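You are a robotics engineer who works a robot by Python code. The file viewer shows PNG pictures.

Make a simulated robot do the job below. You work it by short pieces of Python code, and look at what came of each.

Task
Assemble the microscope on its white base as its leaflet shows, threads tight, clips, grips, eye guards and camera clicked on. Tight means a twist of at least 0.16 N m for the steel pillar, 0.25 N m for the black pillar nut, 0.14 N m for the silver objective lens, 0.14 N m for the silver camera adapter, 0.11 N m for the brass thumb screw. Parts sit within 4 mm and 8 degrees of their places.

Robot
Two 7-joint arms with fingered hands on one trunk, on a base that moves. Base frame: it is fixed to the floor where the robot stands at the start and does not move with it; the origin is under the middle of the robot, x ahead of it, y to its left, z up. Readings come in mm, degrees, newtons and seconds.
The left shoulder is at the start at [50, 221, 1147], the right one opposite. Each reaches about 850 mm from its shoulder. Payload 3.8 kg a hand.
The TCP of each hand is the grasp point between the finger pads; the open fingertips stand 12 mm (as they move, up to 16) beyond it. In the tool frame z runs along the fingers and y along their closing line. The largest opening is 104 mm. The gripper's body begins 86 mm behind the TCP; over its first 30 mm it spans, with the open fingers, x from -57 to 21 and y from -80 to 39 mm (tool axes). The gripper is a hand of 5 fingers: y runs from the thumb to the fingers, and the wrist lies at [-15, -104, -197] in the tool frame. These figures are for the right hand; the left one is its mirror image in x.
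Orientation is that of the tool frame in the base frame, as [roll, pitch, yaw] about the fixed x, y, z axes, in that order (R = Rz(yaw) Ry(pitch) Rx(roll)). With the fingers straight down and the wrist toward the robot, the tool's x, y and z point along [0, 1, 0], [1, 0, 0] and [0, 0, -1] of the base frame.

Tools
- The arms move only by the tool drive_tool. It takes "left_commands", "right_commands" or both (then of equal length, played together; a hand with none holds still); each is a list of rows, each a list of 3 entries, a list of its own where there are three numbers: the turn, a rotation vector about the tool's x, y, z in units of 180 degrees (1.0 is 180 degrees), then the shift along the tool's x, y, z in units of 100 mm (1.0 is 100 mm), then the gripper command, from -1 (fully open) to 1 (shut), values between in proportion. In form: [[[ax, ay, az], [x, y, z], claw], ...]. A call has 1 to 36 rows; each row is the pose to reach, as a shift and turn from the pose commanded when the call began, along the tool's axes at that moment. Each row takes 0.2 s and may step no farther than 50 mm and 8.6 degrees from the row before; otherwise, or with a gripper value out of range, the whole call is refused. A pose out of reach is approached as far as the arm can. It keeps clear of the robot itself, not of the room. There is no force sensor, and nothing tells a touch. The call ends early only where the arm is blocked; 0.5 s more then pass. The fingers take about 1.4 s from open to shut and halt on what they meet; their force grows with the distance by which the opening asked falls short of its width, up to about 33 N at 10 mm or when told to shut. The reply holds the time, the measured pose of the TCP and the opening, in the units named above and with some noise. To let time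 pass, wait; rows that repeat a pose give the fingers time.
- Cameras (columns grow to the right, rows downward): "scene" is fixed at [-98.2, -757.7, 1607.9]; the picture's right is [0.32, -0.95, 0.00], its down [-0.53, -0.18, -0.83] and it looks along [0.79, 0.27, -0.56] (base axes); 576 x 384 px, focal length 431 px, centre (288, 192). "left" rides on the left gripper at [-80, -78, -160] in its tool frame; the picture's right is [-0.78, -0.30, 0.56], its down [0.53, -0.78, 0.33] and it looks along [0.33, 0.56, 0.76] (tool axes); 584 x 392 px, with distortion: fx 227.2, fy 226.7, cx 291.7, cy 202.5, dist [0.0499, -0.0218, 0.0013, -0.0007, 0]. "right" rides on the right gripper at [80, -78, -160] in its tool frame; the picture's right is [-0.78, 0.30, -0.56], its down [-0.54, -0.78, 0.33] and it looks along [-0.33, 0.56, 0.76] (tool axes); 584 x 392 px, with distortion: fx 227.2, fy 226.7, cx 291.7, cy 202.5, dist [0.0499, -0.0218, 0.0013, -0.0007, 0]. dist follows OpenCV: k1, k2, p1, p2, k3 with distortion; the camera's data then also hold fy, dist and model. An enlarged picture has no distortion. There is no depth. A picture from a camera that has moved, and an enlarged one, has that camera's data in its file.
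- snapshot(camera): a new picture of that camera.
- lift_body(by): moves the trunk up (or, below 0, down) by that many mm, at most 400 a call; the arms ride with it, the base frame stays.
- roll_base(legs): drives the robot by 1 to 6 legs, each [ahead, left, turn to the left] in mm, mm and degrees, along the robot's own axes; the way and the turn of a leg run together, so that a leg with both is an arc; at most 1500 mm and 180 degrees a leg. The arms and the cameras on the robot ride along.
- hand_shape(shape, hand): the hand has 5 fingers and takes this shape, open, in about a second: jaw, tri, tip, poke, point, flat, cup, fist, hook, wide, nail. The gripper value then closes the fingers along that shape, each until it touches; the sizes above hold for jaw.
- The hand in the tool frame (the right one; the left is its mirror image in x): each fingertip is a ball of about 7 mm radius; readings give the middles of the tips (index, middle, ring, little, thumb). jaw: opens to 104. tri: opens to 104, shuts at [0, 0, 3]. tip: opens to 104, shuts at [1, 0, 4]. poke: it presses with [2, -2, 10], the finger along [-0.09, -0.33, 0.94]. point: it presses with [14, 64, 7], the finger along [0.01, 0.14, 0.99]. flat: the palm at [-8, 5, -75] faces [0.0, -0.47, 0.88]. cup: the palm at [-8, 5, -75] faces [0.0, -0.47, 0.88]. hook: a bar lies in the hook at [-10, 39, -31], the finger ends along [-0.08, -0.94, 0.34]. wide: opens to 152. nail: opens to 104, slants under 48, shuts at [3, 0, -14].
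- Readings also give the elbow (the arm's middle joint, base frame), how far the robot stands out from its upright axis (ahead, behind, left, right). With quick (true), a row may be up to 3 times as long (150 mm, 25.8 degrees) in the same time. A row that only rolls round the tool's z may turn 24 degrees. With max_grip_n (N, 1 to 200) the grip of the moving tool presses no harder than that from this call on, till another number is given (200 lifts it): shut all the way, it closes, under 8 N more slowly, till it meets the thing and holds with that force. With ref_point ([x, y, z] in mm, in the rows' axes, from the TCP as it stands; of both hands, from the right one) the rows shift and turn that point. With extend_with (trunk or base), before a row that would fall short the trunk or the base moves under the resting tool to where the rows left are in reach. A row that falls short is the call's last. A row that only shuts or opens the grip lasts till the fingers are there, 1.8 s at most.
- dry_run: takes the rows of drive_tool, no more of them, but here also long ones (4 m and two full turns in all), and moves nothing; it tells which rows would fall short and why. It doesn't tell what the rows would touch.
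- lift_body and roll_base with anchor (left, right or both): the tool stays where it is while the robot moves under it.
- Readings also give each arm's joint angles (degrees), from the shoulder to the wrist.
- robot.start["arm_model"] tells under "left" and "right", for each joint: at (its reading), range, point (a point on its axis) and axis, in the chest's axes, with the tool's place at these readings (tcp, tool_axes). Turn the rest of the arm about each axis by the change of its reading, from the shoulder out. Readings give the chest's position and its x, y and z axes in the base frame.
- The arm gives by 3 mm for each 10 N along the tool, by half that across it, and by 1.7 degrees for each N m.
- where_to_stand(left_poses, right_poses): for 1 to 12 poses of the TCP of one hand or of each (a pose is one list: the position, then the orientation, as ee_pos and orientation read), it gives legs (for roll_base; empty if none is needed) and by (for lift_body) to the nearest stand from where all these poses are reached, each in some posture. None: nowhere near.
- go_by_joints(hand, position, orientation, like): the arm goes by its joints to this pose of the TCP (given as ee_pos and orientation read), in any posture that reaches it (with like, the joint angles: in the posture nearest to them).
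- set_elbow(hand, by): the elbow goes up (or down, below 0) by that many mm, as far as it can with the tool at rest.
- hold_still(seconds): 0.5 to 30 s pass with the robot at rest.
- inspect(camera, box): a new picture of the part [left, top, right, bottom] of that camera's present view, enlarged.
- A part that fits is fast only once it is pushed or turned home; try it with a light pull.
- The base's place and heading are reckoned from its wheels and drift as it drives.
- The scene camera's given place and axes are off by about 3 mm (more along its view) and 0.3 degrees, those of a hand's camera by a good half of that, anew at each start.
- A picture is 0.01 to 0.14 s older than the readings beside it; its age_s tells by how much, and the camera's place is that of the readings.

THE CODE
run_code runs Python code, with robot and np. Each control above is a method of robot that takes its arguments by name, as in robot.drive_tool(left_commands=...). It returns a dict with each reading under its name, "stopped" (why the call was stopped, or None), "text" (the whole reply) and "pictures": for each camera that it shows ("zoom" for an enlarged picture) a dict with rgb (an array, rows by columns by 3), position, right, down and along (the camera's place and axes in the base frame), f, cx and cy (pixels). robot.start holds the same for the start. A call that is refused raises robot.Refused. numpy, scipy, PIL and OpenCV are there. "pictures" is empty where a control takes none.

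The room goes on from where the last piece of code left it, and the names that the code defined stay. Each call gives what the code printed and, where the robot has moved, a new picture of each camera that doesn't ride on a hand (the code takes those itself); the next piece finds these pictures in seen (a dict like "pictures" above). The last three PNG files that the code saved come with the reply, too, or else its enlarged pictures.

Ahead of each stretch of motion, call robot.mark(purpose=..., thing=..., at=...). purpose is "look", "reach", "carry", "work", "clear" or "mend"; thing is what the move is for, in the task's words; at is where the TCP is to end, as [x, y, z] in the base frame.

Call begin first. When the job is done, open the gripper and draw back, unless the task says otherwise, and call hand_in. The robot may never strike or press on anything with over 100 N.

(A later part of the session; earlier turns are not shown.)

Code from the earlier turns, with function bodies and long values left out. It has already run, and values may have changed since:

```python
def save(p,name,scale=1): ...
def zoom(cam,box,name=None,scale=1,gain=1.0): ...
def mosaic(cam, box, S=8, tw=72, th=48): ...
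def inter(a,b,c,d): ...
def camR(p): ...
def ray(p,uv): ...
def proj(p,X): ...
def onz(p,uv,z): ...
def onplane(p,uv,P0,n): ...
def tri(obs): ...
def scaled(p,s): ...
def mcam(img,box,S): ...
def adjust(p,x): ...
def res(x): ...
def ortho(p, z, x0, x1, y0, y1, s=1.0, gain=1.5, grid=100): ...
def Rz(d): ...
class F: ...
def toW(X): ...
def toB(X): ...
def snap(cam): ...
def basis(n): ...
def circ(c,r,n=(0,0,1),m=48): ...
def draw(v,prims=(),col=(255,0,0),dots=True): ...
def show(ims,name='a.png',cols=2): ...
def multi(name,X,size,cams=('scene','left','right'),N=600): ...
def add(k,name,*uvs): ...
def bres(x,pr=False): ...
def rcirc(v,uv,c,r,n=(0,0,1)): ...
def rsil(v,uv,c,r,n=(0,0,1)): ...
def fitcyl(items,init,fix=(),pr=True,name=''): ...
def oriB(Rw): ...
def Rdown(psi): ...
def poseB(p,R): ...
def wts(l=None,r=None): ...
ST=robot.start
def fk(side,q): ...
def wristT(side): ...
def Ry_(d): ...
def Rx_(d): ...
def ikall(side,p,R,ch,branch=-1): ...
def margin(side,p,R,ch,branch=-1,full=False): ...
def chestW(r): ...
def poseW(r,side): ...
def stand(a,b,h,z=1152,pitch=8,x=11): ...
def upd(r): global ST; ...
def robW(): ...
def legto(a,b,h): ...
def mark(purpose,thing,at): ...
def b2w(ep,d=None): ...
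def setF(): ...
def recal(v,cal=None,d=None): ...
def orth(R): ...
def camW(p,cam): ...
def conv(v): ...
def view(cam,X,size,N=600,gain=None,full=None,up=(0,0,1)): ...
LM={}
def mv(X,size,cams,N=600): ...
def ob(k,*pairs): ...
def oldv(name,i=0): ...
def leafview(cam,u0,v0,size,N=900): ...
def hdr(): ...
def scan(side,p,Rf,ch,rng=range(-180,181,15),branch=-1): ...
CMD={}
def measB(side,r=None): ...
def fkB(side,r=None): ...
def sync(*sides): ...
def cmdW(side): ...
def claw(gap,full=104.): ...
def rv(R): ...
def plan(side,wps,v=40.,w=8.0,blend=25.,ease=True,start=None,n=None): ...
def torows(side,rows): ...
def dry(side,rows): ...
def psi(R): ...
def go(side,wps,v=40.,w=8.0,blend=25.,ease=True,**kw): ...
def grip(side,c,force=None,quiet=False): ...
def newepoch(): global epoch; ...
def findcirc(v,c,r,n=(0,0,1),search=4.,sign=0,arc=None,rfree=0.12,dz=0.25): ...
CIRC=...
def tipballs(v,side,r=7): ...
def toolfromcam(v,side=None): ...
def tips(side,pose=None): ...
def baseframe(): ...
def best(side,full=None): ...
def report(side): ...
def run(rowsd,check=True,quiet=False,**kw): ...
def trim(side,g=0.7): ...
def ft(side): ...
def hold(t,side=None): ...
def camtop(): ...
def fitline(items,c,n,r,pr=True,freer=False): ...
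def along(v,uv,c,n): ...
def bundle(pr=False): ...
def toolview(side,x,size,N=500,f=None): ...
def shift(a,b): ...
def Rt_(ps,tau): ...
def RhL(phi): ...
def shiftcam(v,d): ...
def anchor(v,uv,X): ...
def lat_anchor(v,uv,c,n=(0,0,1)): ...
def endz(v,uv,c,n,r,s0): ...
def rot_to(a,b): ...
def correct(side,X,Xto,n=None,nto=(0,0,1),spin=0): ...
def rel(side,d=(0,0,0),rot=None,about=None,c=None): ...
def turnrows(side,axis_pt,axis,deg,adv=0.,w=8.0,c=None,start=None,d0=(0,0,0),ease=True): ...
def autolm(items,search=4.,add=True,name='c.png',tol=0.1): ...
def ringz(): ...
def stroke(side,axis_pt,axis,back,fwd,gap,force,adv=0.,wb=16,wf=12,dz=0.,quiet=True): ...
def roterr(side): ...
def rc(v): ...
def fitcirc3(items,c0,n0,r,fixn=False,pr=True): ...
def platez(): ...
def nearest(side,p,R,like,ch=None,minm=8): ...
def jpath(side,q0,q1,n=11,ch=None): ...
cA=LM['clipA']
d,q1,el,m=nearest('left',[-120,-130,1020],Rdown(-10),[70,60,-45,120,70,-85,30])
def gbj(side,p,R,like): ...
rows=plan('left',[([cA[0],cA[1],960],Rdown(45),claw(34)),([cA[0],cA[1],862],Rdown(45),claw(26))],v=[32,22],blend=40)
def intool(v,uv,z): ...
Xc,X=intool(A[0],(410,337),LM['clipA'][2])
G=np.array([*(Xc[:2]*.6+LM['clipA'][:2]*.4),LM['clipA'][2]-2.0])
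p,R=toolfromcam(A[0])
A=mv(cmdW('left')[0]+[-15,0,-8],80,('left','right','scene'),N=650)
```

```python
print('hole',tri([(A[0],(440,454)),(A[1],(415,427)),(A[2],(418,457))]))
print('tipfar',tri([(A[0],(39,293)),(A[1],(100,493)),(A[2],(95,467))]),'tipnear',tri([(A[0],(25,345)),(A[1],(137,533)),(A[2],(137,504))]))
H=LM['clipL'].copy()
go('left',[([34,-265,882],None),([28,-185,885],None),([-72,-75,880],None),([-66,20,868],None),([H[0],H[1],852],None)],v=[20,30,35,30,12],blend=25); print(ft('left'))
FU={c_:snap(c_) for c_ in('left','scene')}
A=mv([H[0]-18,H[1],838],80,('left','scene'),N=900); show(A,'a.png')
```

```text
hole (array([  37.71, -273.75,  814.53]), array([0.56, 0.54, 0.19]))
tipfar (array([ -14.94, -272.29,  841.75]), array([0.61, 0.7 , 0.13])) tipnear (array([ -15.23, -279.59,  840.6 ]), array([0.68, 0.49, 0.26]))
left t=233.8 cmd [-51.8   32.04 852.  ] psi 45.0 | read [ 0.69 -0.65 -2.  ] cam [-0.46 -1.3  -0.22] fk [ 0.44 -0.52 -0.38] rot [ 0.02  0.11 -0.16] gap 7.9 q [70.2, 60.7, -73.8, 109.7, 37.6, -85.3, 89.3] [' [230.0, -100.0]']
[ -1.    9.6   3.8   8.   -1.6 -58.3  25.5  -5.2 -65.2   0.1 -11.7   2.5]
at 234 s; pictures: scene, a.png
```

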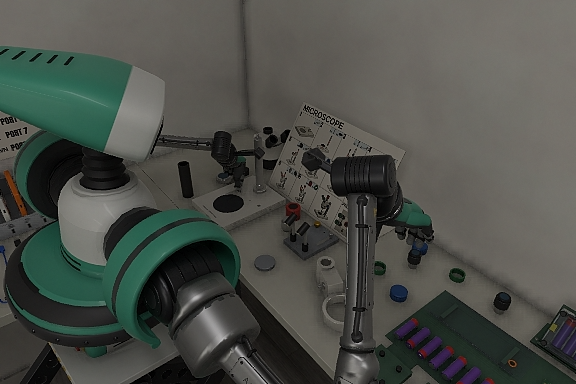

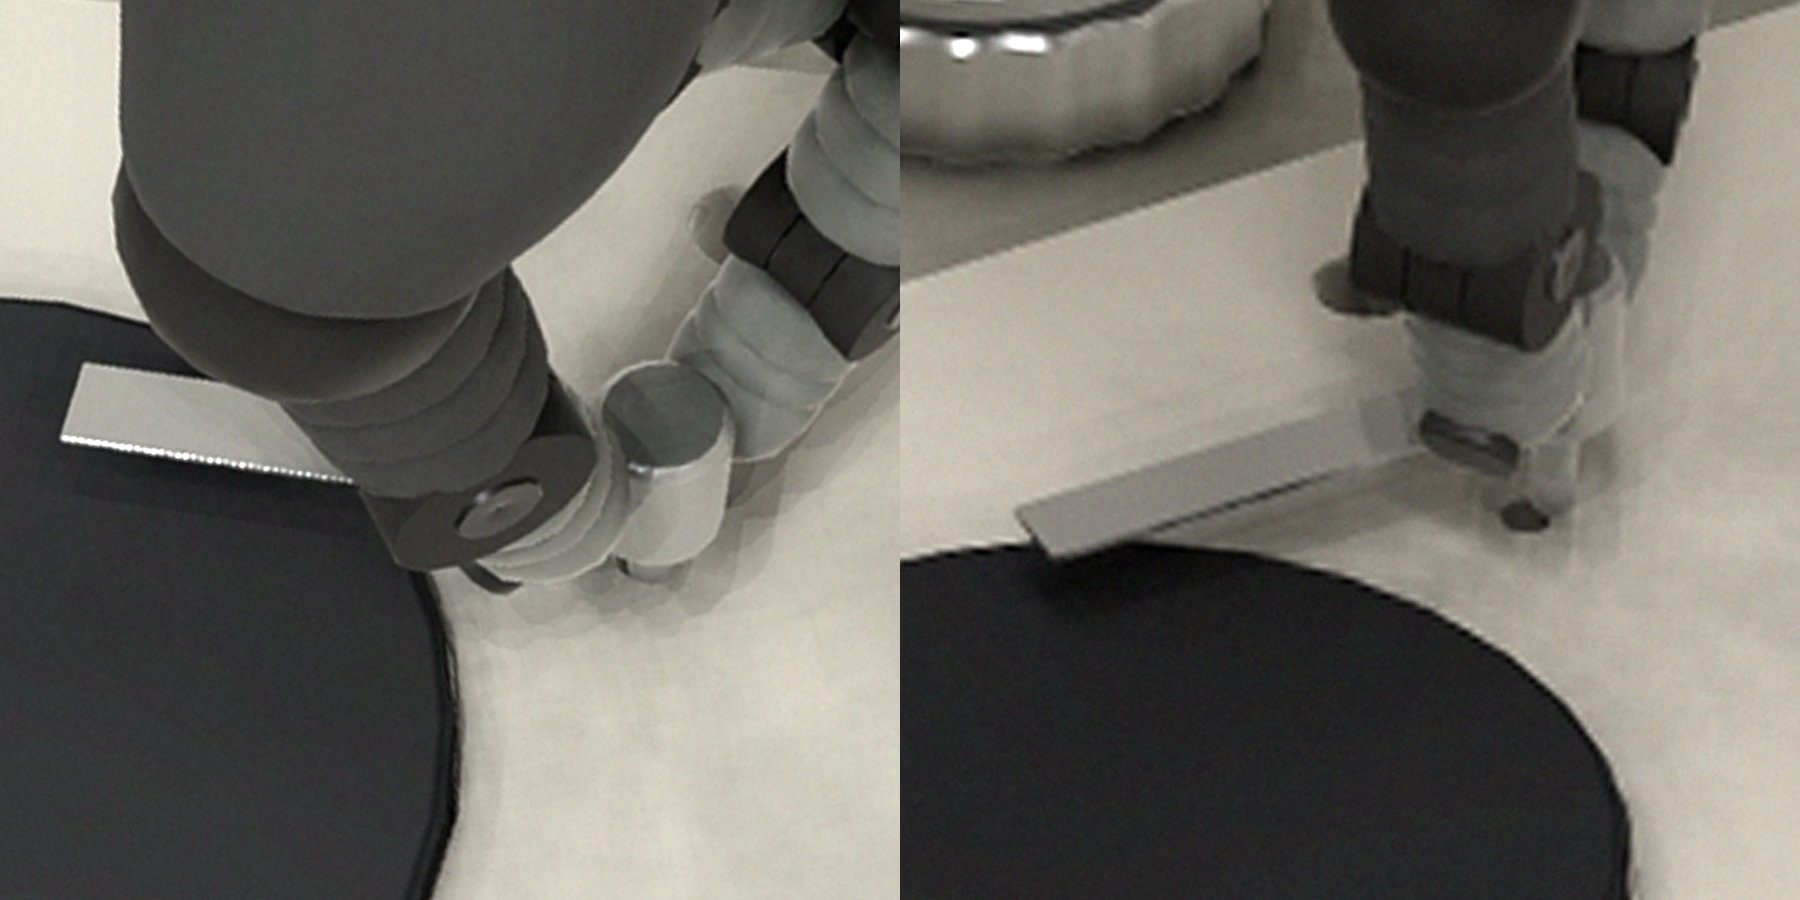

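```python
def seek(cam,k,search=3.,full=None,X=None):
    r,sg=CIRC[k]; X=LM[k] if X is None else X; v=view(cam,X,2*r+2*search+12,N=300,full=full or FU[cam]); C,rr,e=findcirc(v,X,r,search=search,sign=sg)
    return C-X,(e<0.1 and abs(rr/r-1)<0.08),draw(v,[circ(C,rr,m=24),[C]])
def camfix(cam,keys,full=None):
    ds=[]
    for k in keys:
        d,ok,_=seek(cam,k,full=full); print(' ',cam,k,d,ok)
        if ok: ds.append(d)
    return -np.mean(ds,0)
Hs=onz(A[1],(625,517),H[2]); print('hole by scene',Hs-H)
for k in('clipR','lampR'):
    d,ok,_=seek('scene',k); print(k,d,ok)
    if ok: LM[k]=LM[k]+d
LM['clipL']=Hs; H=Hs
dl=camfix('left',['clipR','lampR'])
l=shiftcam(A[0],dl); s=A[1]
pin,e1=tri([(l,(643,566)),(s,(655,500))]); top=onz(l,(666,414),854)
f_,e2=tri([(l,(85,364)),(s,(116,511))]); n_,e3=tri([(l,(61,438)),(s,(153,557))])
print('pin',pin,e1,'H',H,'far',f_,e2,'near',n_,e3,'top',top)
```

```text
hole by scene [-0.09 -0.24  0.  ]
clipR [-0.04 -0.53  0.  ] True
lampR [ 0.01 -0.53  0.  ] True
  left clipR [-0.26 -0.11  0.  ] True
  left lampR [-0.04 -0.16  0.  ] True
pin [-51.21  28.06 828.97] [0.23 0.23] H [-51.89  31.81 825.02] far [-102.74   33.75  841.54] [0.22 0.22] near [-103.11   26.06  841.22] [0.09 0.09] top [-51.18  28.   854.  ]
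at 234 s; pictures: 638_zoom.png, 639_zoom.png, 640_zoom.png
```

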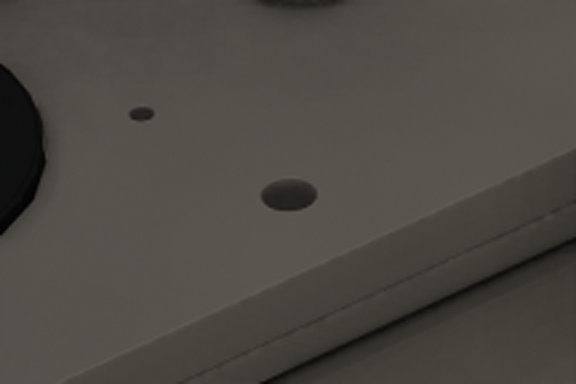

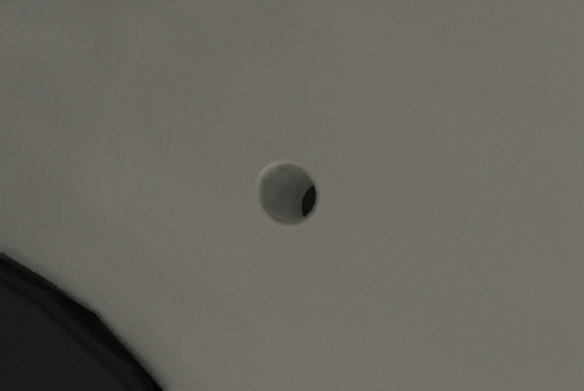

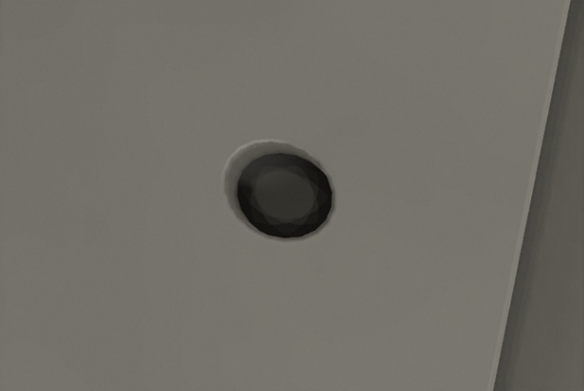

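```python
go('left',[correct('left',pin,H+[0,0,2.0],spin=2.3)],v=2,w=2)
FU={c_:snap(c_) for c_ in('left','scene')}
dl=camfix('left',['clipR','lampR'])
A=mv(H+[0,0,6],36,('left','scene'),N=700); A[0]=shiftcam(A[0],dl); show([draw(v,[circ(H,2.4,m=22),[H+[0,0,2]],circ(H+[0,0,27],6,m=22)]) for v in A],'a.png')
```

```text
left t=235.1 cmd [-52.63  35.76 850.05] psi 47.3 | read [-0.25 -0.98 -0.05] cam [-0.15 -0.88 -0.11] fk [-0.33 -0.72  0.46] rot [ 0.03  0.04 -0.12] gap 7.9 q [69.9, 60.6, -73.6, 109.5, 37.4, -86.5, 91.2] [' [230.0, -100.0]']
  left clipR [1.22 0.41 0.  ] True
  left lampR [ 1.13 -0.16  0.  ] False
at 235 s; pictures: scene, a.png
```

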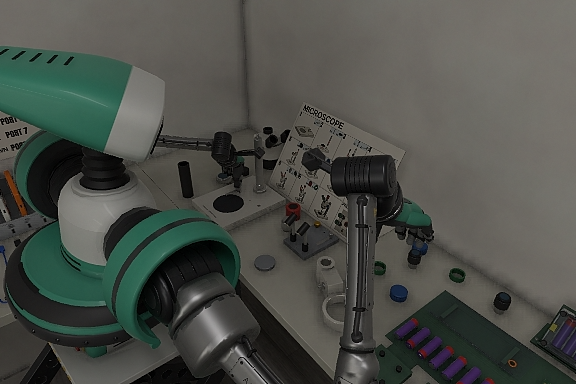

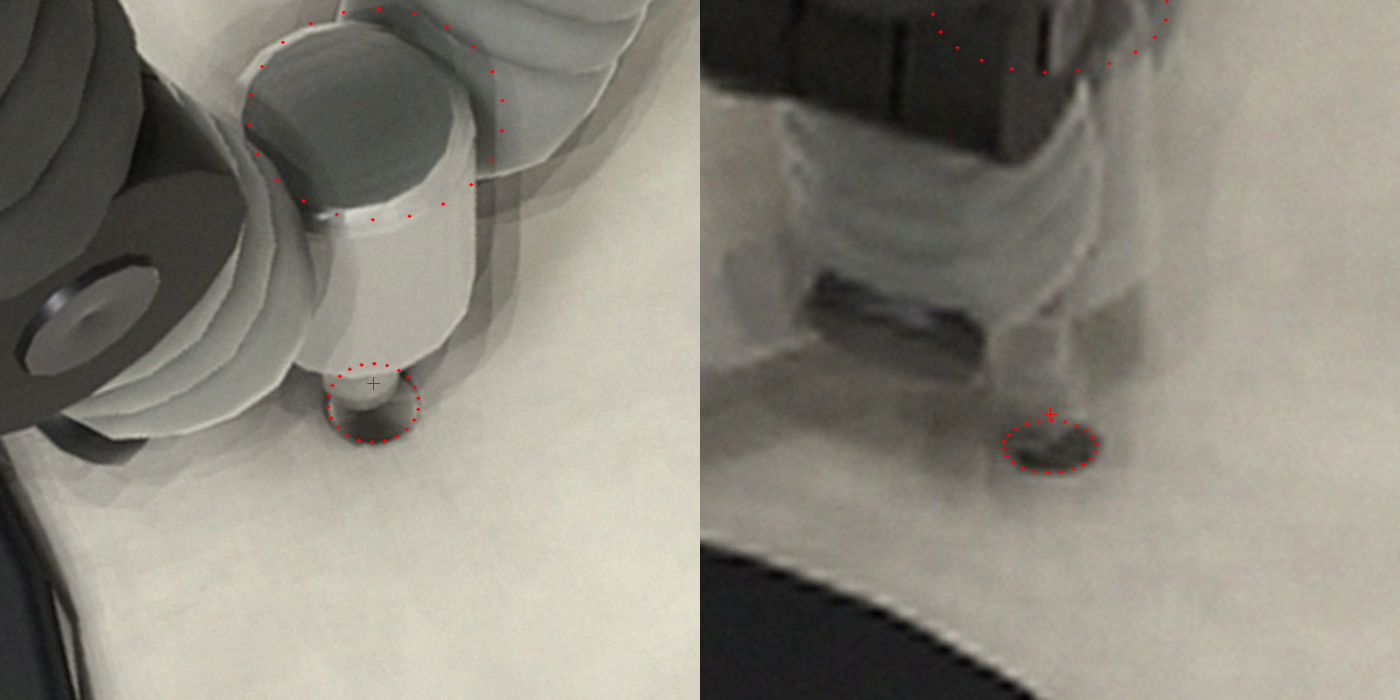

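```python
mark('work','stage clip',H+[0,0,12])
go('left',[rel('left',[0.8,-0.4,-1]),rel('left',[0.8,-0.4,-6.5])],v=1.5,blend=0); print(ft('left'))
FU={c_:snap(c_) for c_ in('left','scene')}
A=mv(H+[-15,0,8],75,('left','scene'),N=800); show(A,'a.png')
```

```text
left t=236.7 cmd [-51.83  35.36 843.55] psi 47.3 | read [-0.33 -1.67 -0.05] cam [-0.33 -0.91 -0.36] fk [-0.6  -0.9  -0.29] rot [-0.04  0.07 -0.12] gap 7.8 q [69.3, 60.1, -73.9, 108.8, 36.8, -86.0, 91.4] [' [230.0, -100.0]']
[ -1.    9.6   3.8   8.   -1.6 -58.3  25.5  -5.2 -65.2   0.1 -11.7   2.5]
at 237 s; pictures: scene, a.png
```

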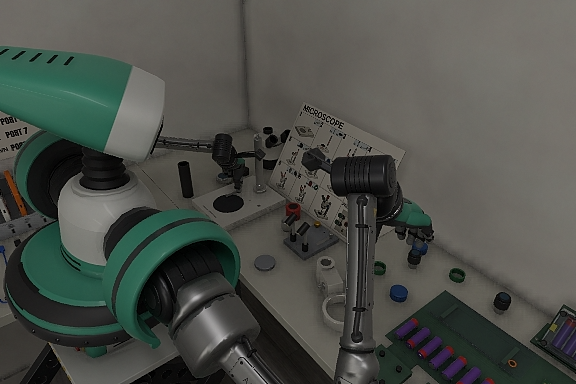

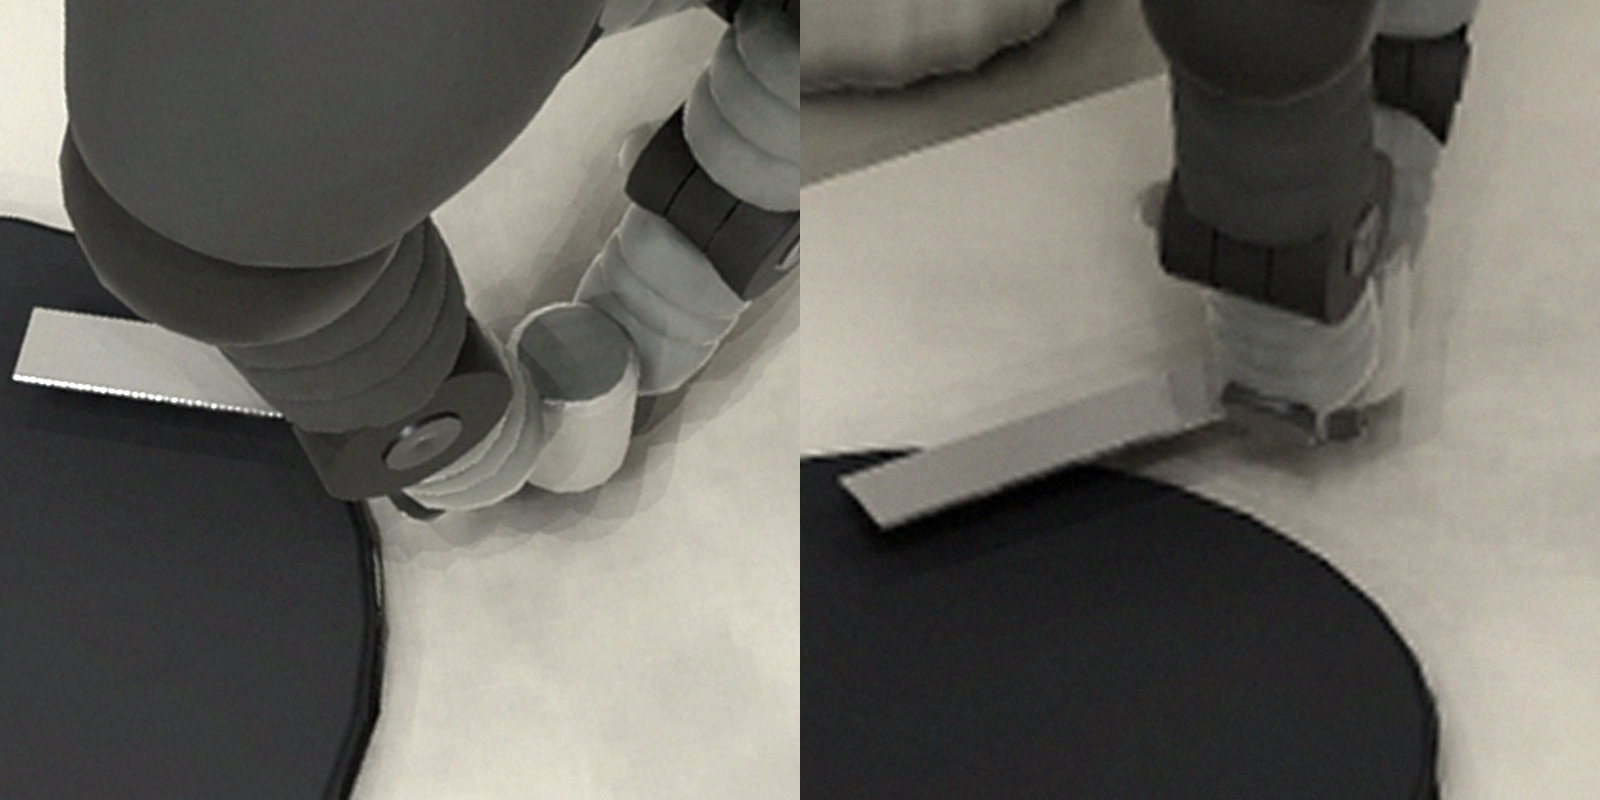

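```python
def corner(v,X,size=6):
    return v
def clipview(H,N=600):
    f=snap('scene'); return view('scene',H+[-25,0,6],70,N=N,full=f)
go('left',[rel('left',[0,0,-6.8])],v=1.5,max_grip_n=14); print(ft('left'))
c1=clipview(H); l1=view('left',H+[-15,0,8],75,N=600)
go('left',[rel('left',[0,0,5])],v=1.5,max_grip_n=8); print(ft('left'))
c2=clipview(H); l2=view('left',H+[-15,0,8],75,N=600)
pr=[[H+[-51.5,4,2.9],H+[-51.5,-4,2.9]]]
show([draw(c1,pr),l1,draw(c2,pr),l2],'a.png')
```

```text
left t=238.3 cmd [-51.83  35.36 836.75] psi 47.3 | read [-0.55 -0.97  0.95] cam [-1.71 -0.14  0.04] fk [-0.89 -0.49  1.28] rot [-0.08 -0.12 -0.08] gap 7.3 q [68.7, 60.1, -74.1, 108.6, 36.2, -85.3, 91.8] [' [230.0, -100.0]']
[ -0.8   8.9   4.2   7.9  -1.7 -59.   25.6  -4.  -65.1   0.1 -11.7   2.5]
left t=239.3 cmd [-51.83  35.36 841.75] psi 47.3 | read [ 0.32  1.52 -1.25] cam [-0.96  0.92 -0.54] fk [-0.09  0.48 -1.79] rot [-0.01  0.18 -0.04] gap 5.9 q [68.9, 60.0, -73.8, 108.4, 36.6, -85.6, 91.3] [' [230.0, -100.0]']
[ -1.5   9.1   3.9   7.9  -1.7 -59.   25.6  -4.  -65.1  -0.1 -13.2   2.7]
at 239 s; pictures: scene, a.png
```

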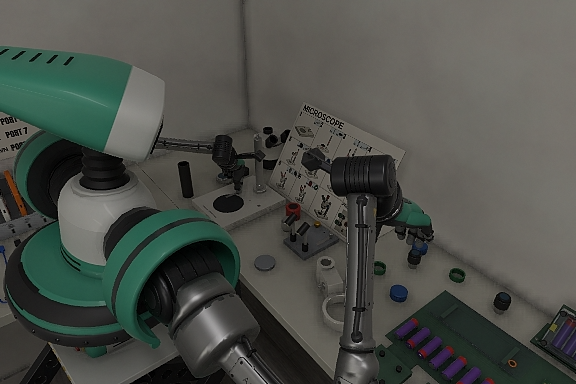

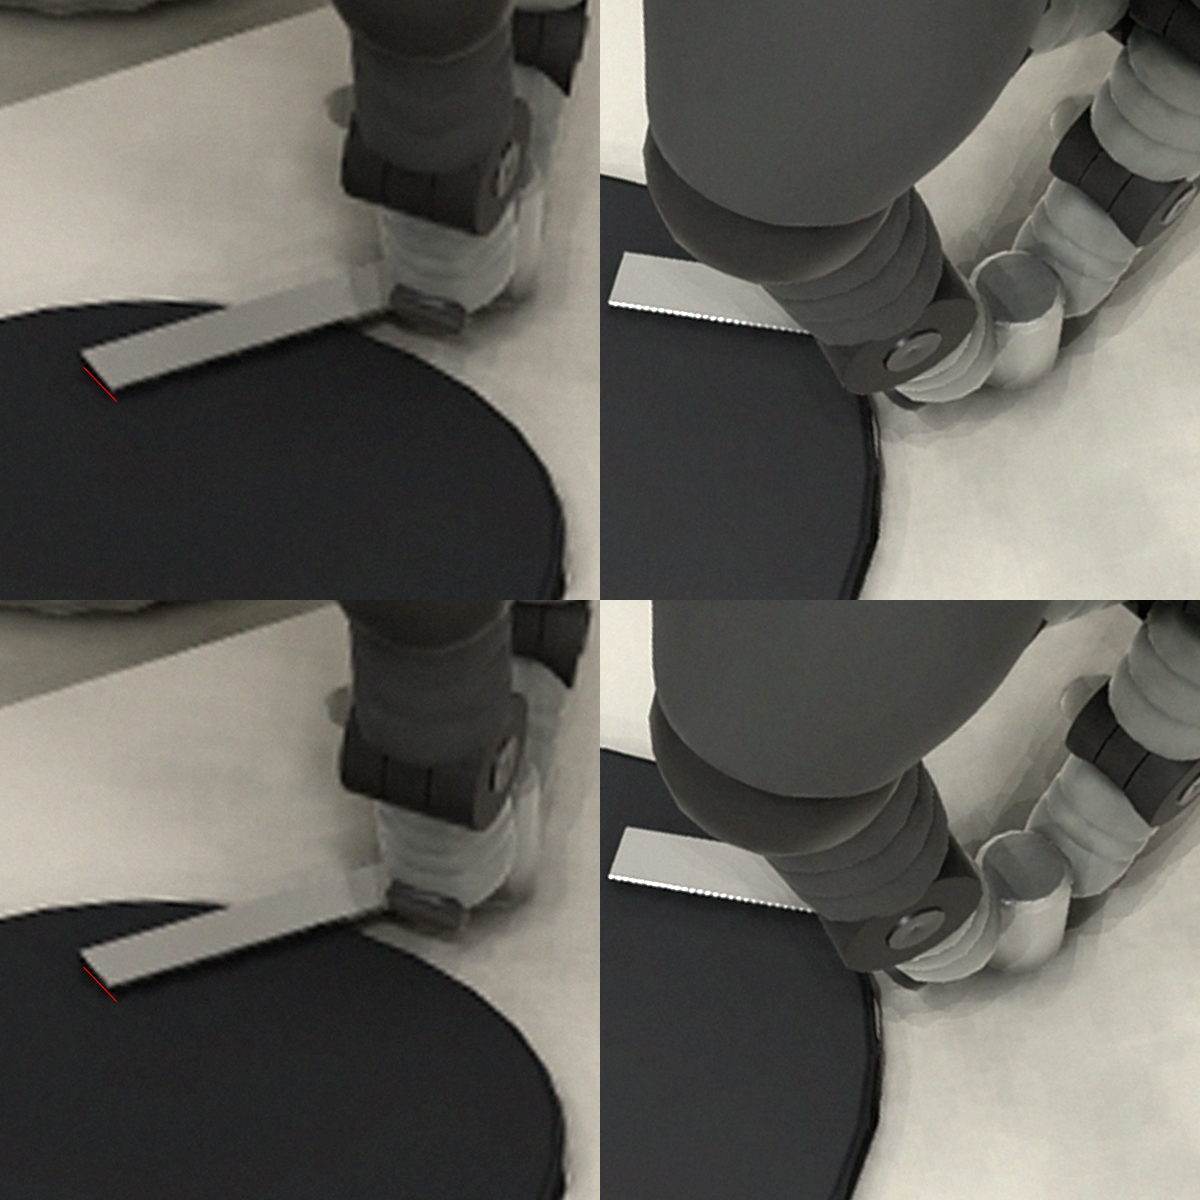

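```python
mark('clear','stage clip',H+[0,0,45])
grip('left',claw(24),quiet=True)
go('left',[rel('left',[-4,0,26])],v=12)
FU={c_:snap(c_) for c_ in('left','scene')}
dl=camfix('left',['clipR','lampR'])
A=mv(H+[-20,0,8],75,('left','scene'),N=900); A[0]=shiftcam(A[0],dl); show([draw(v,[circ(H+[0,0,15.5],6,m=22),circ(H,6,m=22)]+pr) for v in A],'a.png')
```

```text
left t=242.2 cmd [-55.83  35.36 867.75] psi 47.3 | read [ 0.07 -0.94  2.25] cam [ 1.47 -1.2   1.78] fk [ 0.49 -2.36  2.11] rot [ 0.01 -0.01 -0.08] gap 22.2 q [70.7, 61.1, -71.6, 111.1, 39.0, -88.9, 90.0] [' [230.0, -100.0]']
  left clipR [1.4  1.01 0.  ] True
  left lampR [1.26 0.43 0.  ] True
at 242 s; pictures: scene, a.png
```

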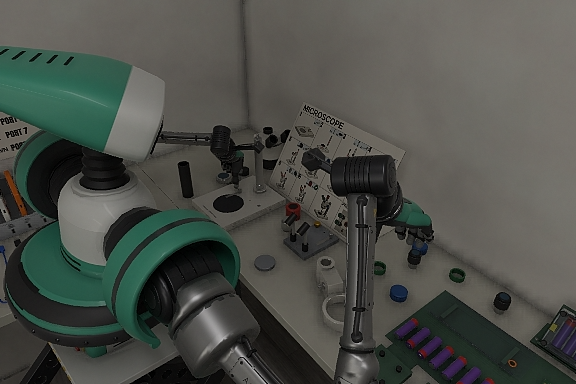

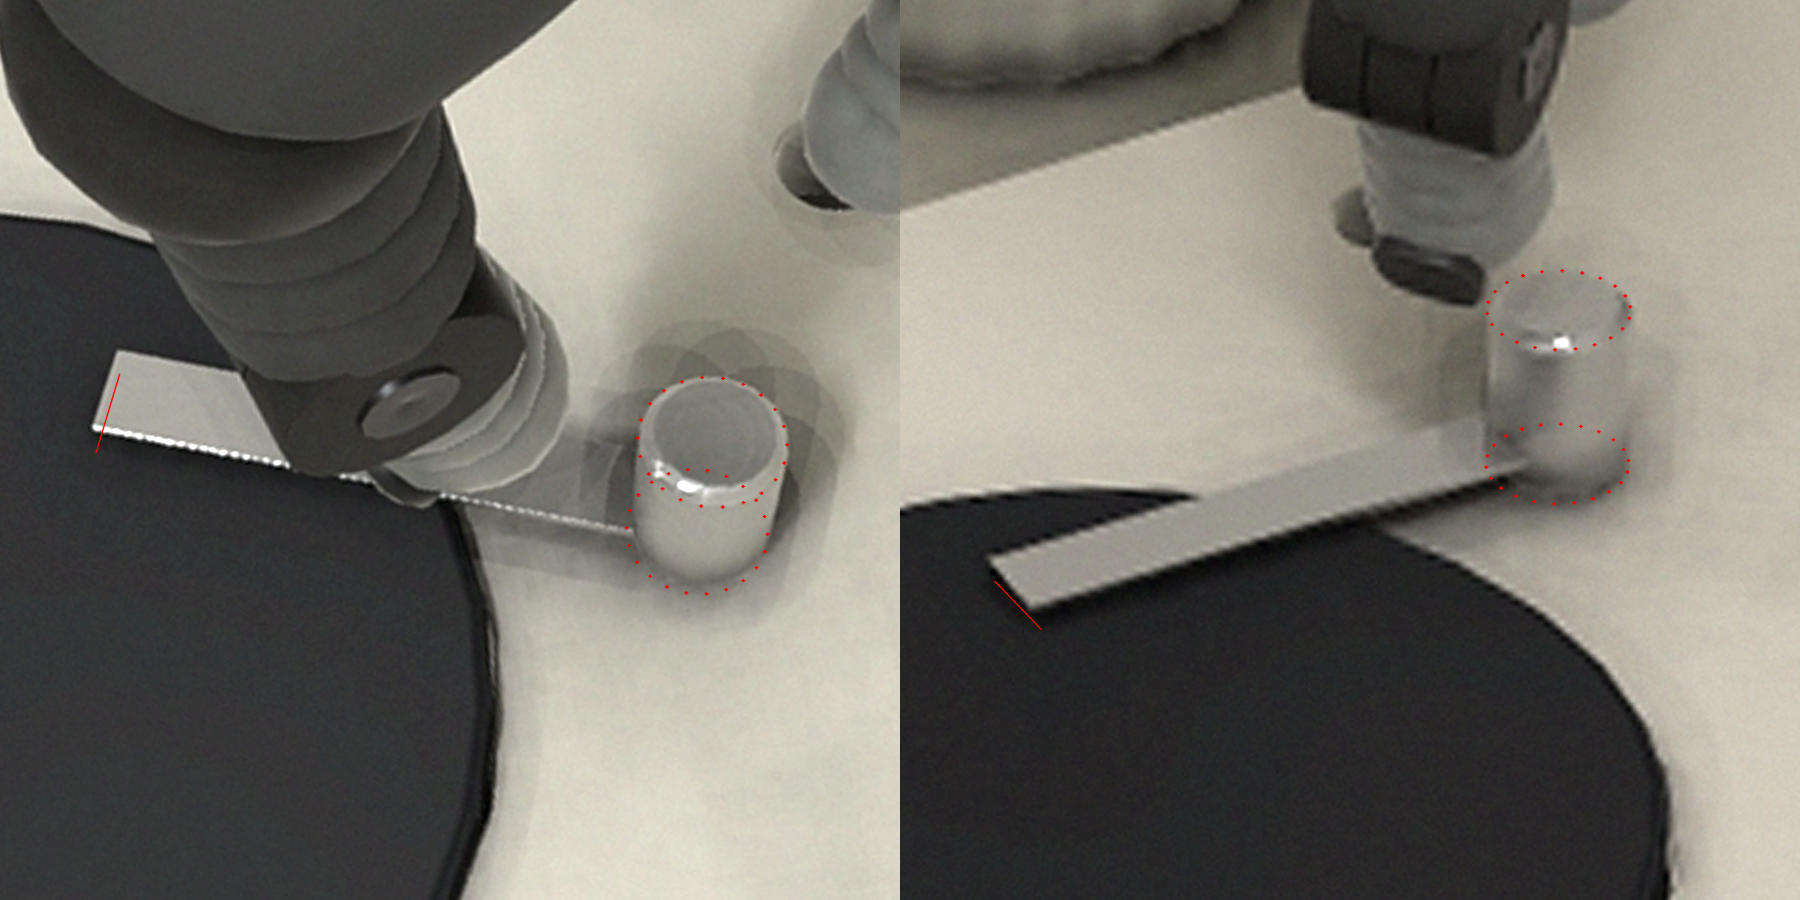

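```python
cB=LM['clipB']; print(trim('left',0.4))
mark('reach','stage clip',[cB[0],cB[1],829])
go('left',[([-75,15,905],Rdown(48)),([-75,-80,935],Rdown(52)),([25,-200,935],Rdown(58)),([cB[0],cB[1],905],Rdown(61)),([cB[0],cB[1],852],Rdown(61))],v=[22,38,38,35,18],blend=30)
FU={c_:snap(c_) for c_ in('left','right')}
A=mv([cB[0],cB[1],830],50,('left','right'),N=600); show([draw(v,[circ(cB,5,m=22)]) for v in A],'a.png')
```

```text
[ 0.27 -0.6   0.82]
left t=246.1 cmd [  36.67 -304.07  852.  ] psi 61.0 | read [3.06 0.43 1.3 ] cam [ 1.65 -0.29  0.83] fk [ 2.24 -0.82  0.35] rot [ 0.16 -0.27 -0.2 ] gap 22.2 q [86.8, -10.6, -91.3, 48.1, 47.2, -98.7, 113.8] [' [160.0, -10.0]']
at 246 s; pictures: scene, a.png
```

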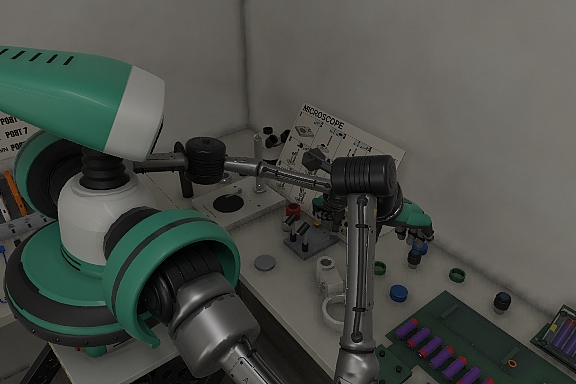

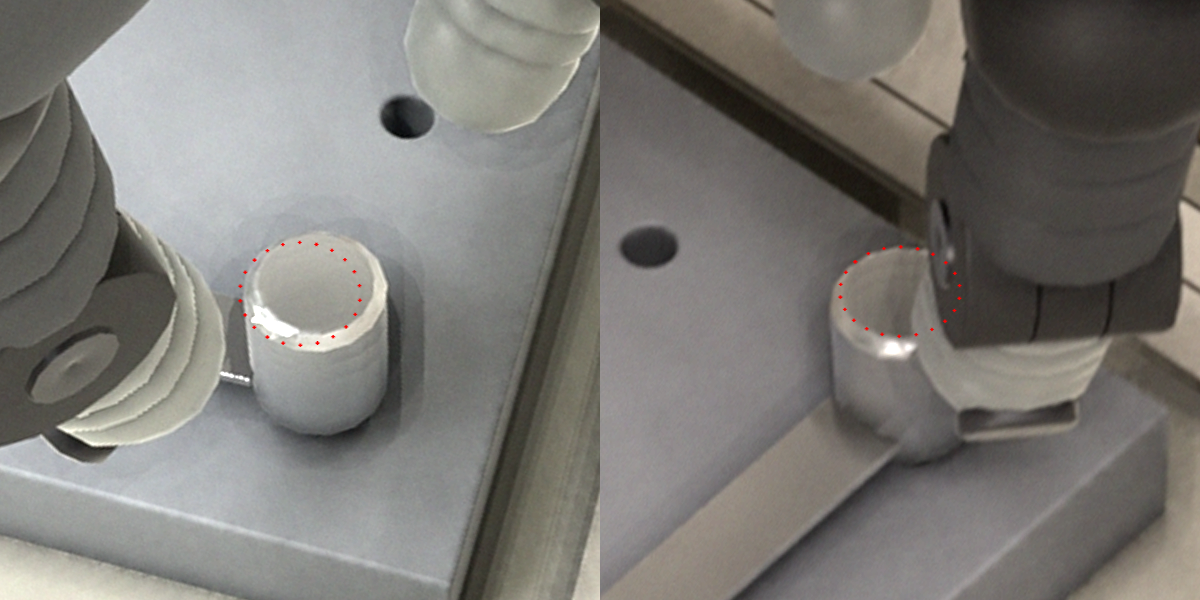

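```python
Xc,X=intool(A[0],(315,285),cB[2]); print(Xc,X)
G=np.array([Xc[0],Xc[1],cB[2]-3.3])
go('left',[(G,Rdown(61),claw(22))],v=10)
v=toolview('left',[0,0,0],50,N=500); p,R=toolfromcam(v); im=[draw(v,[circ(p+R@[0,0,-2.5],5,m=22)])]
grip('left',1,8); print(ft('left'))
H=LM['clipR'].copy()
mark('carry','stage clip',H+[0,0,12])
go('left',[(G+[0,0,22],None),(G+[-2,6,56],None),([28,-185,885],None),([-66,-75,878],None),([H[0]-1,H[1]+2,852.5],None)],v=[7,20,30,35,14],blend=20); print(ft('left'))
FU={c_:snap(c_) for c_ in('left','scene')}
A=mv([H[0]-18,H[1],838],80,('left','scene'),N=900); show(A,'a.png'); show(im,'b.png')
```

```text
[  36.   -302.66  830.25] [  37.65 -302.95  831.08]
left t=247.3 cmd [  36.   -302.66  827.78] psi 61.0 | read [ 1.84  0.42 -1.18] cam [ 0.18  0.34 -1.03] fk [ 0.77 -0.19 -1.04] rot [ 0.16 -0.24 -0.19] gap 20.2 q [84.2, -10.9, -92.1, 46.7, 45.8, -96.6, 114.4] [' [160.0, -10.0]']
left t=248.8 cmd [  36.   -302.66  827.78] psi 61.0 | read [ 2.01  0.89 -1.48] cam [ 0.38  0.8  -1.39] fk [ 1.29  1.01 -1.24] rot [ 0.17 -0.24 -0.17] gap 7.8 q [84.2, -10.8, -92.1, 46.7, 45.8, -96.6, 114.5] [' [160.0, -10.0]']
[ -1.1  10.    4.1   7.7  -2.9 -53.3  25.6  -6.9 -61.1   0.  -12.6   3.2]
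left t=252.9 cmd [-52.18 -22.49 852.5 ] psi 61.0 | read [-0.64 -0.45 -2.  ] cam [-0.76 -0.2  -3.2 ] fk [-1.58 -1.39 -2.2 ] rot [-0.12  0.19  0.21] gap 7.0 q [85.3, 48.8, -91.3, 105.7, 45.3, -97.0, 113.6] [' [250.0, -70.0]']
[ -1.1  10.    4.1   8.2  -2.3 -58.8  25.5  -3.8 -66.    0.  -12.6   3.2]
at 253 s; pictures: scene, a.png, b.png
```

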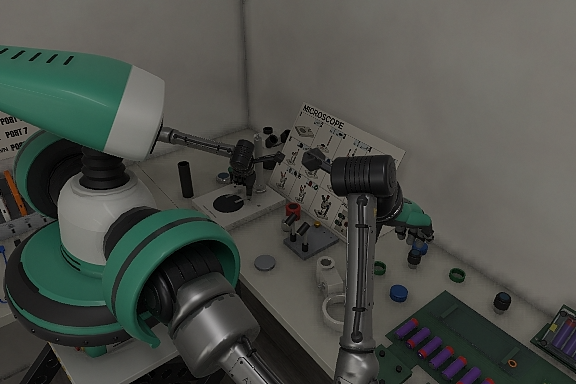

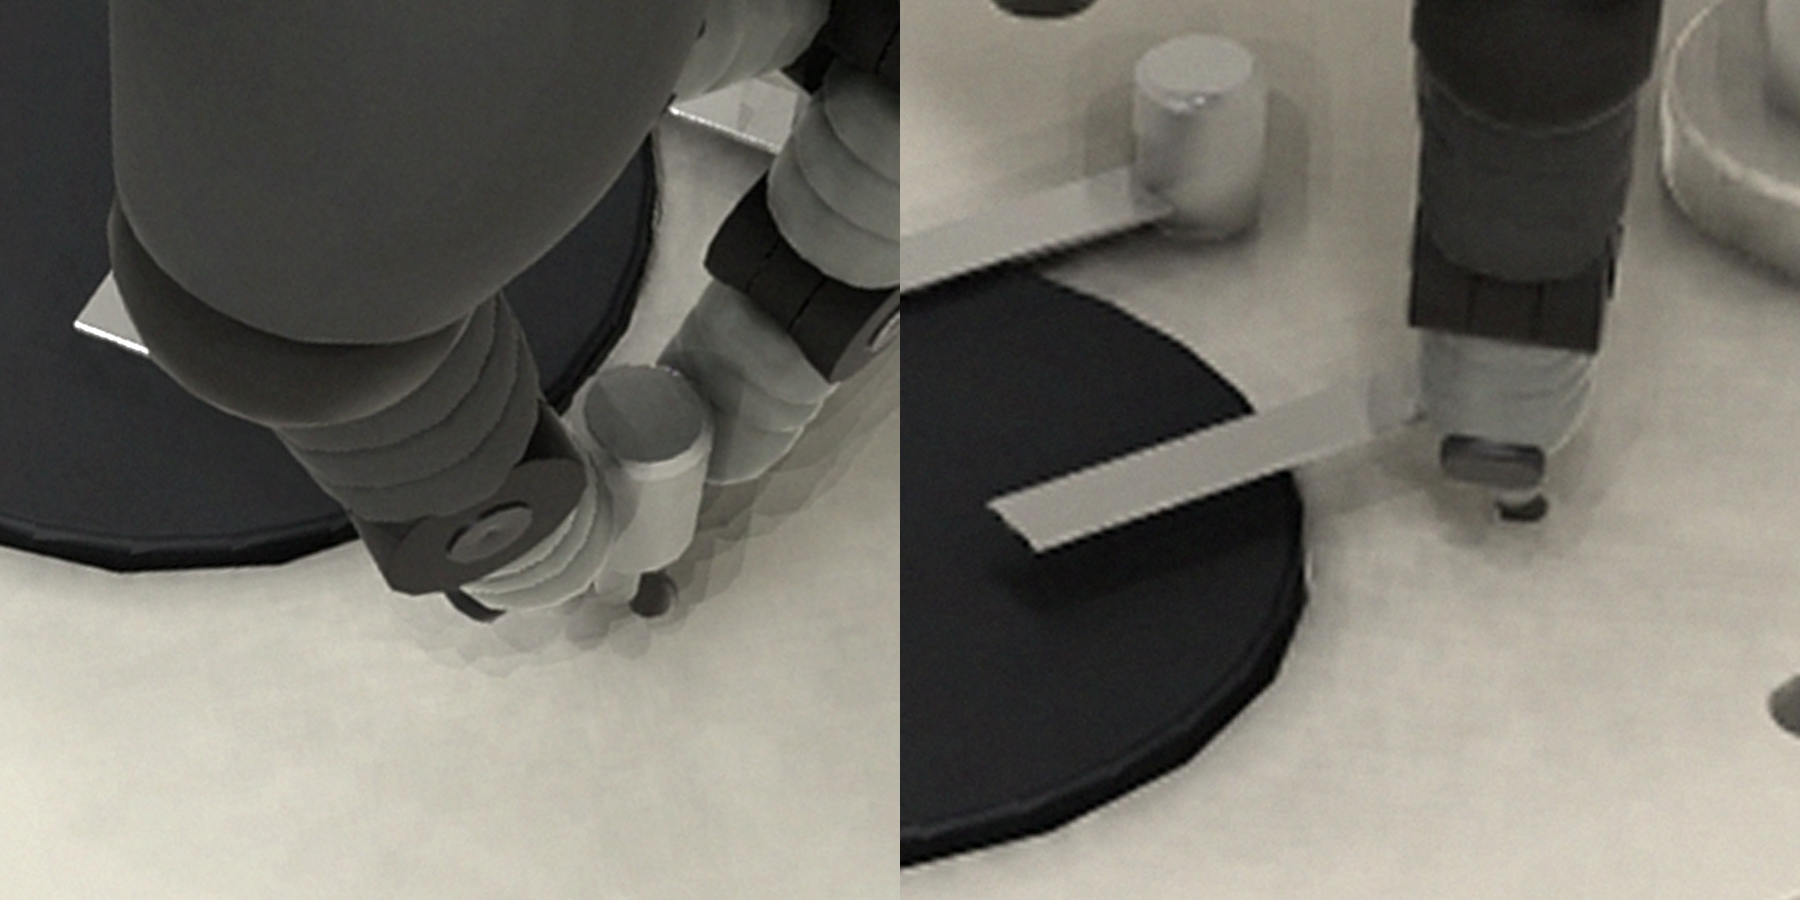

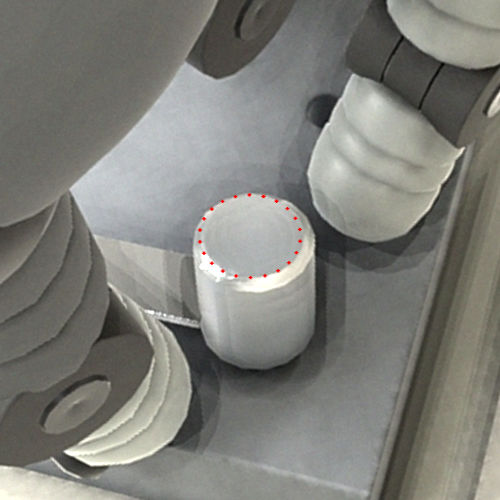

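```python
dl=anchor(A[0],(653,594),H); ds=anchor(A[1],(623,507),H); print(dl,ds)
l=shiftcam(A[0],dl); s=shiftcam(A[1],ds)
pin,e1=tri([(l,(614,587)),(s,(606,492))]); top=onz(l,(644,413),pin[2]+25); n_,e3=tri([(l,(74,324)),(s,(137,553))])
print('pin',pin,e1,'H',H,'top',top,'near',n_,e3,'yaw',np.degrees(np.arctan2(-(n_[1]+4-top[1]),top[0]-n_[0])))
```

```text
[-2.01 -0.95 -0.24] [-0.12 -0.02 -0.11]
pin [-54.26 -27.19 829.22] [0.41 0.41] H [-51.18 -24.49 825.14] top [-53.78 -25.62 854.22] near [-105.29  -31.09  843.98] [0.26 0.26] yaw 1.6355277376165287
at 253 s; pictures: none, as the robot has not moved
```

```python
go('left',[correct('left',pin,H+[0,0,2.0],[0.033,0.05,1],spin=-0.5)],v=2,w=1.5)
FU={c_:snap(c_) for c_ in('left','scene')}
A=mv(H+[0,0,6],36,('left','scene'),N=700); show([draw(v,[circ(H,2.4,m=22),[H+[0,0,2]],circ(H+[0,0,27],6,m=22)]) for v in A],'a.png')
```

```text
left t=254.1 cmd [-49.84 -20.96 850.67] psi 60.5 | read [ 0.13  0.21 -1.57] cam [-0.19 -0.61 -2.37] fk [-1.29 -0.43 -1.43] rot [ 0.16 -0.25  0.09] gap 7.0 q [85.2, 48.3, -92.8, 106.6, 41.2, -97.8, 114.9] [' [260.0, -70.0]']
at 254 s; pictures: scene, a.png
```

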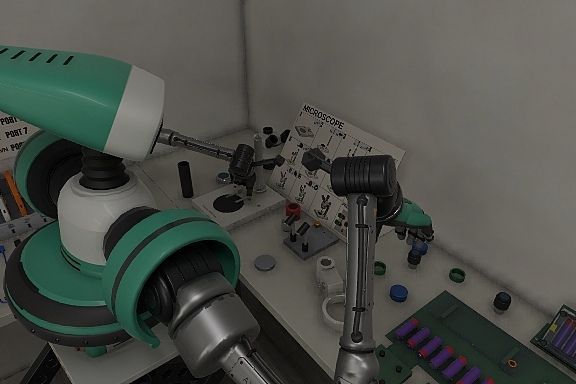

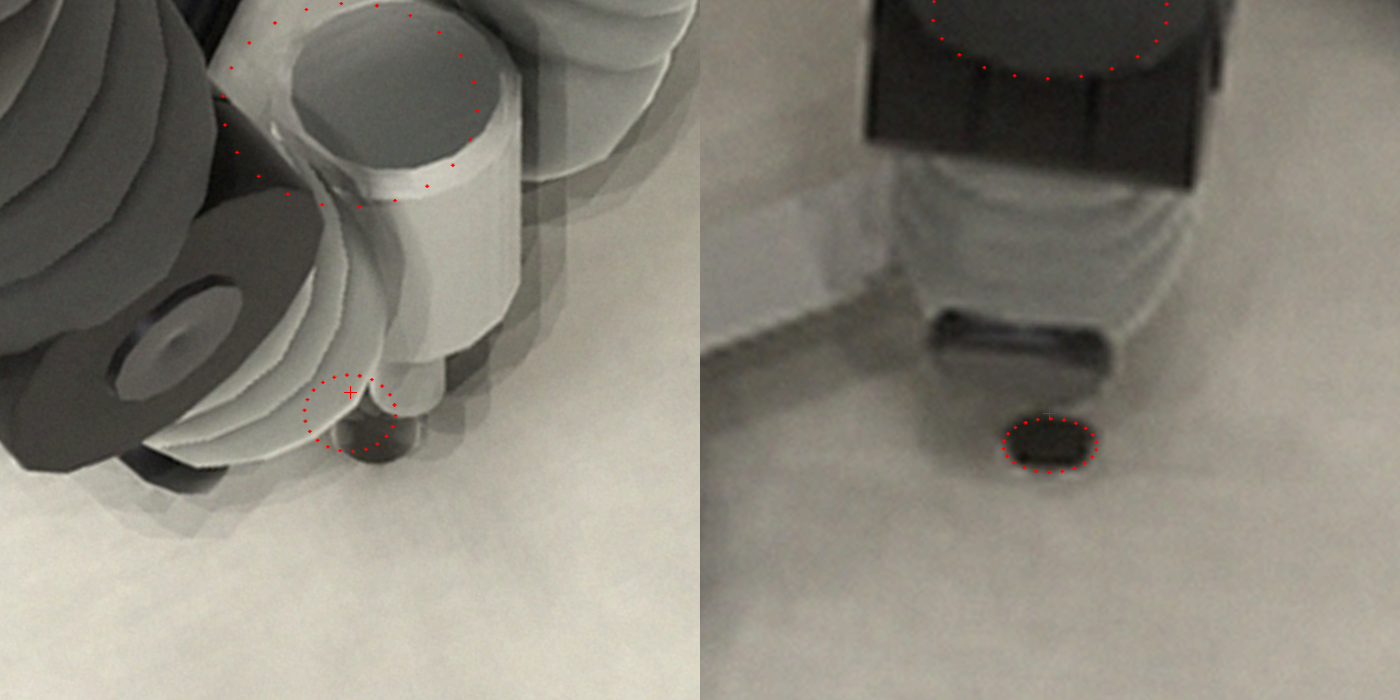

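```python
l=shiftcam(A[0],anchor(A[0],(379,425),H)); s=shiftcam(A[1],anchor(A[1],(350,444),H))
pin,e1=tri([(l,(406,386)),(s,(370,394))]); print(pin-H,e1)
d=(H-pin); d[2]=0
mark('work','stage clip',H+[0,0,12])
go('left',[rel('left',d+[0,0,-0.8])],v=1.2)
FU={c_:snap(c_) for c_ in('left','scene')}
A=mv(H+[0,0,6],36,('left','scene'),N=700); show([draw(v,[circ(H,2.4,m=22),[H+[0,0,2]],circ(H+[0,0,27],6,m=22)]) for v in A],'a.png')
```

```text
[1.37 0.77 2.45] [0.35 0.35]
left t=255.0 cmd [-51.21 -21.73 849.87] psi 60.5 | read [-0.44  0.66 -1.67] cam [-1.06 -1.22 -1.02] fk [-0.94 -0.7  -1.22] rot [ 0.16 -0.22  0.06] gap 7.0 q [85.1, 48.3, -92.8, 106.8, 41.2, -97.9, 115.2] [' [260.0, -70.0]']
at 255 s; pictures: scene, a.png
```

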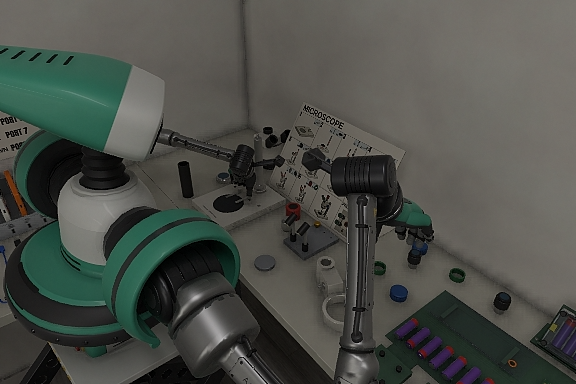

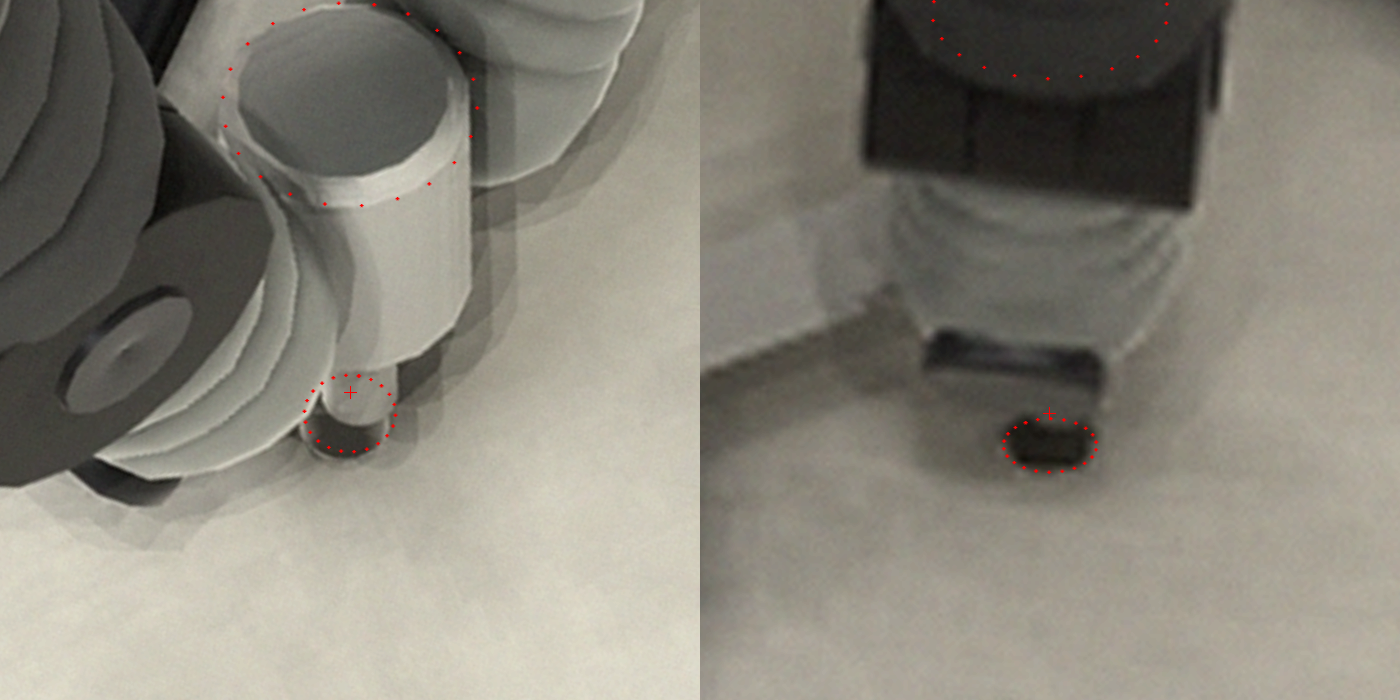

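```python
go('left',[rel('left',[-0.9,0.2,-0.8]),rel('left',[-0.9,0.2,-6])],v=1.5,blend=0); print(ft('left'))
FU={c_:snap(c_) for c_ in('left','scene')}
A=mv(H+[-20,0,8],80,('left','scene'),N=700); pr=[[H+[-51.5,4,2.9],H+[-51.5,-4,2.9]]]; show([draw(v,pr+[circ(H+[0,0,15.5],6,m=22)]) for v in A],'a.png')
```

```text
left t=256.5 cmd [-52.11 -21.53 843.87] psi 60.5 | read [-0.02  0.26 -0.77] cam [ 0.1   0.17 -1.39] fk [-0.8  -0.48 -0.84] rot [ 0.04 -0.18  0.07] gap 6.8 q [84.5, 48.3, -93.0, 106.6, 40.7, -97.4, 115.4] [' [260.0, -70.0]']
[ -1.1  10.    4.1   8.2  -2.3 -58.8  25.5  -3.8 -66.    0.  -12.6   3.2]
at 257 s; pictures: scene, a.png
```

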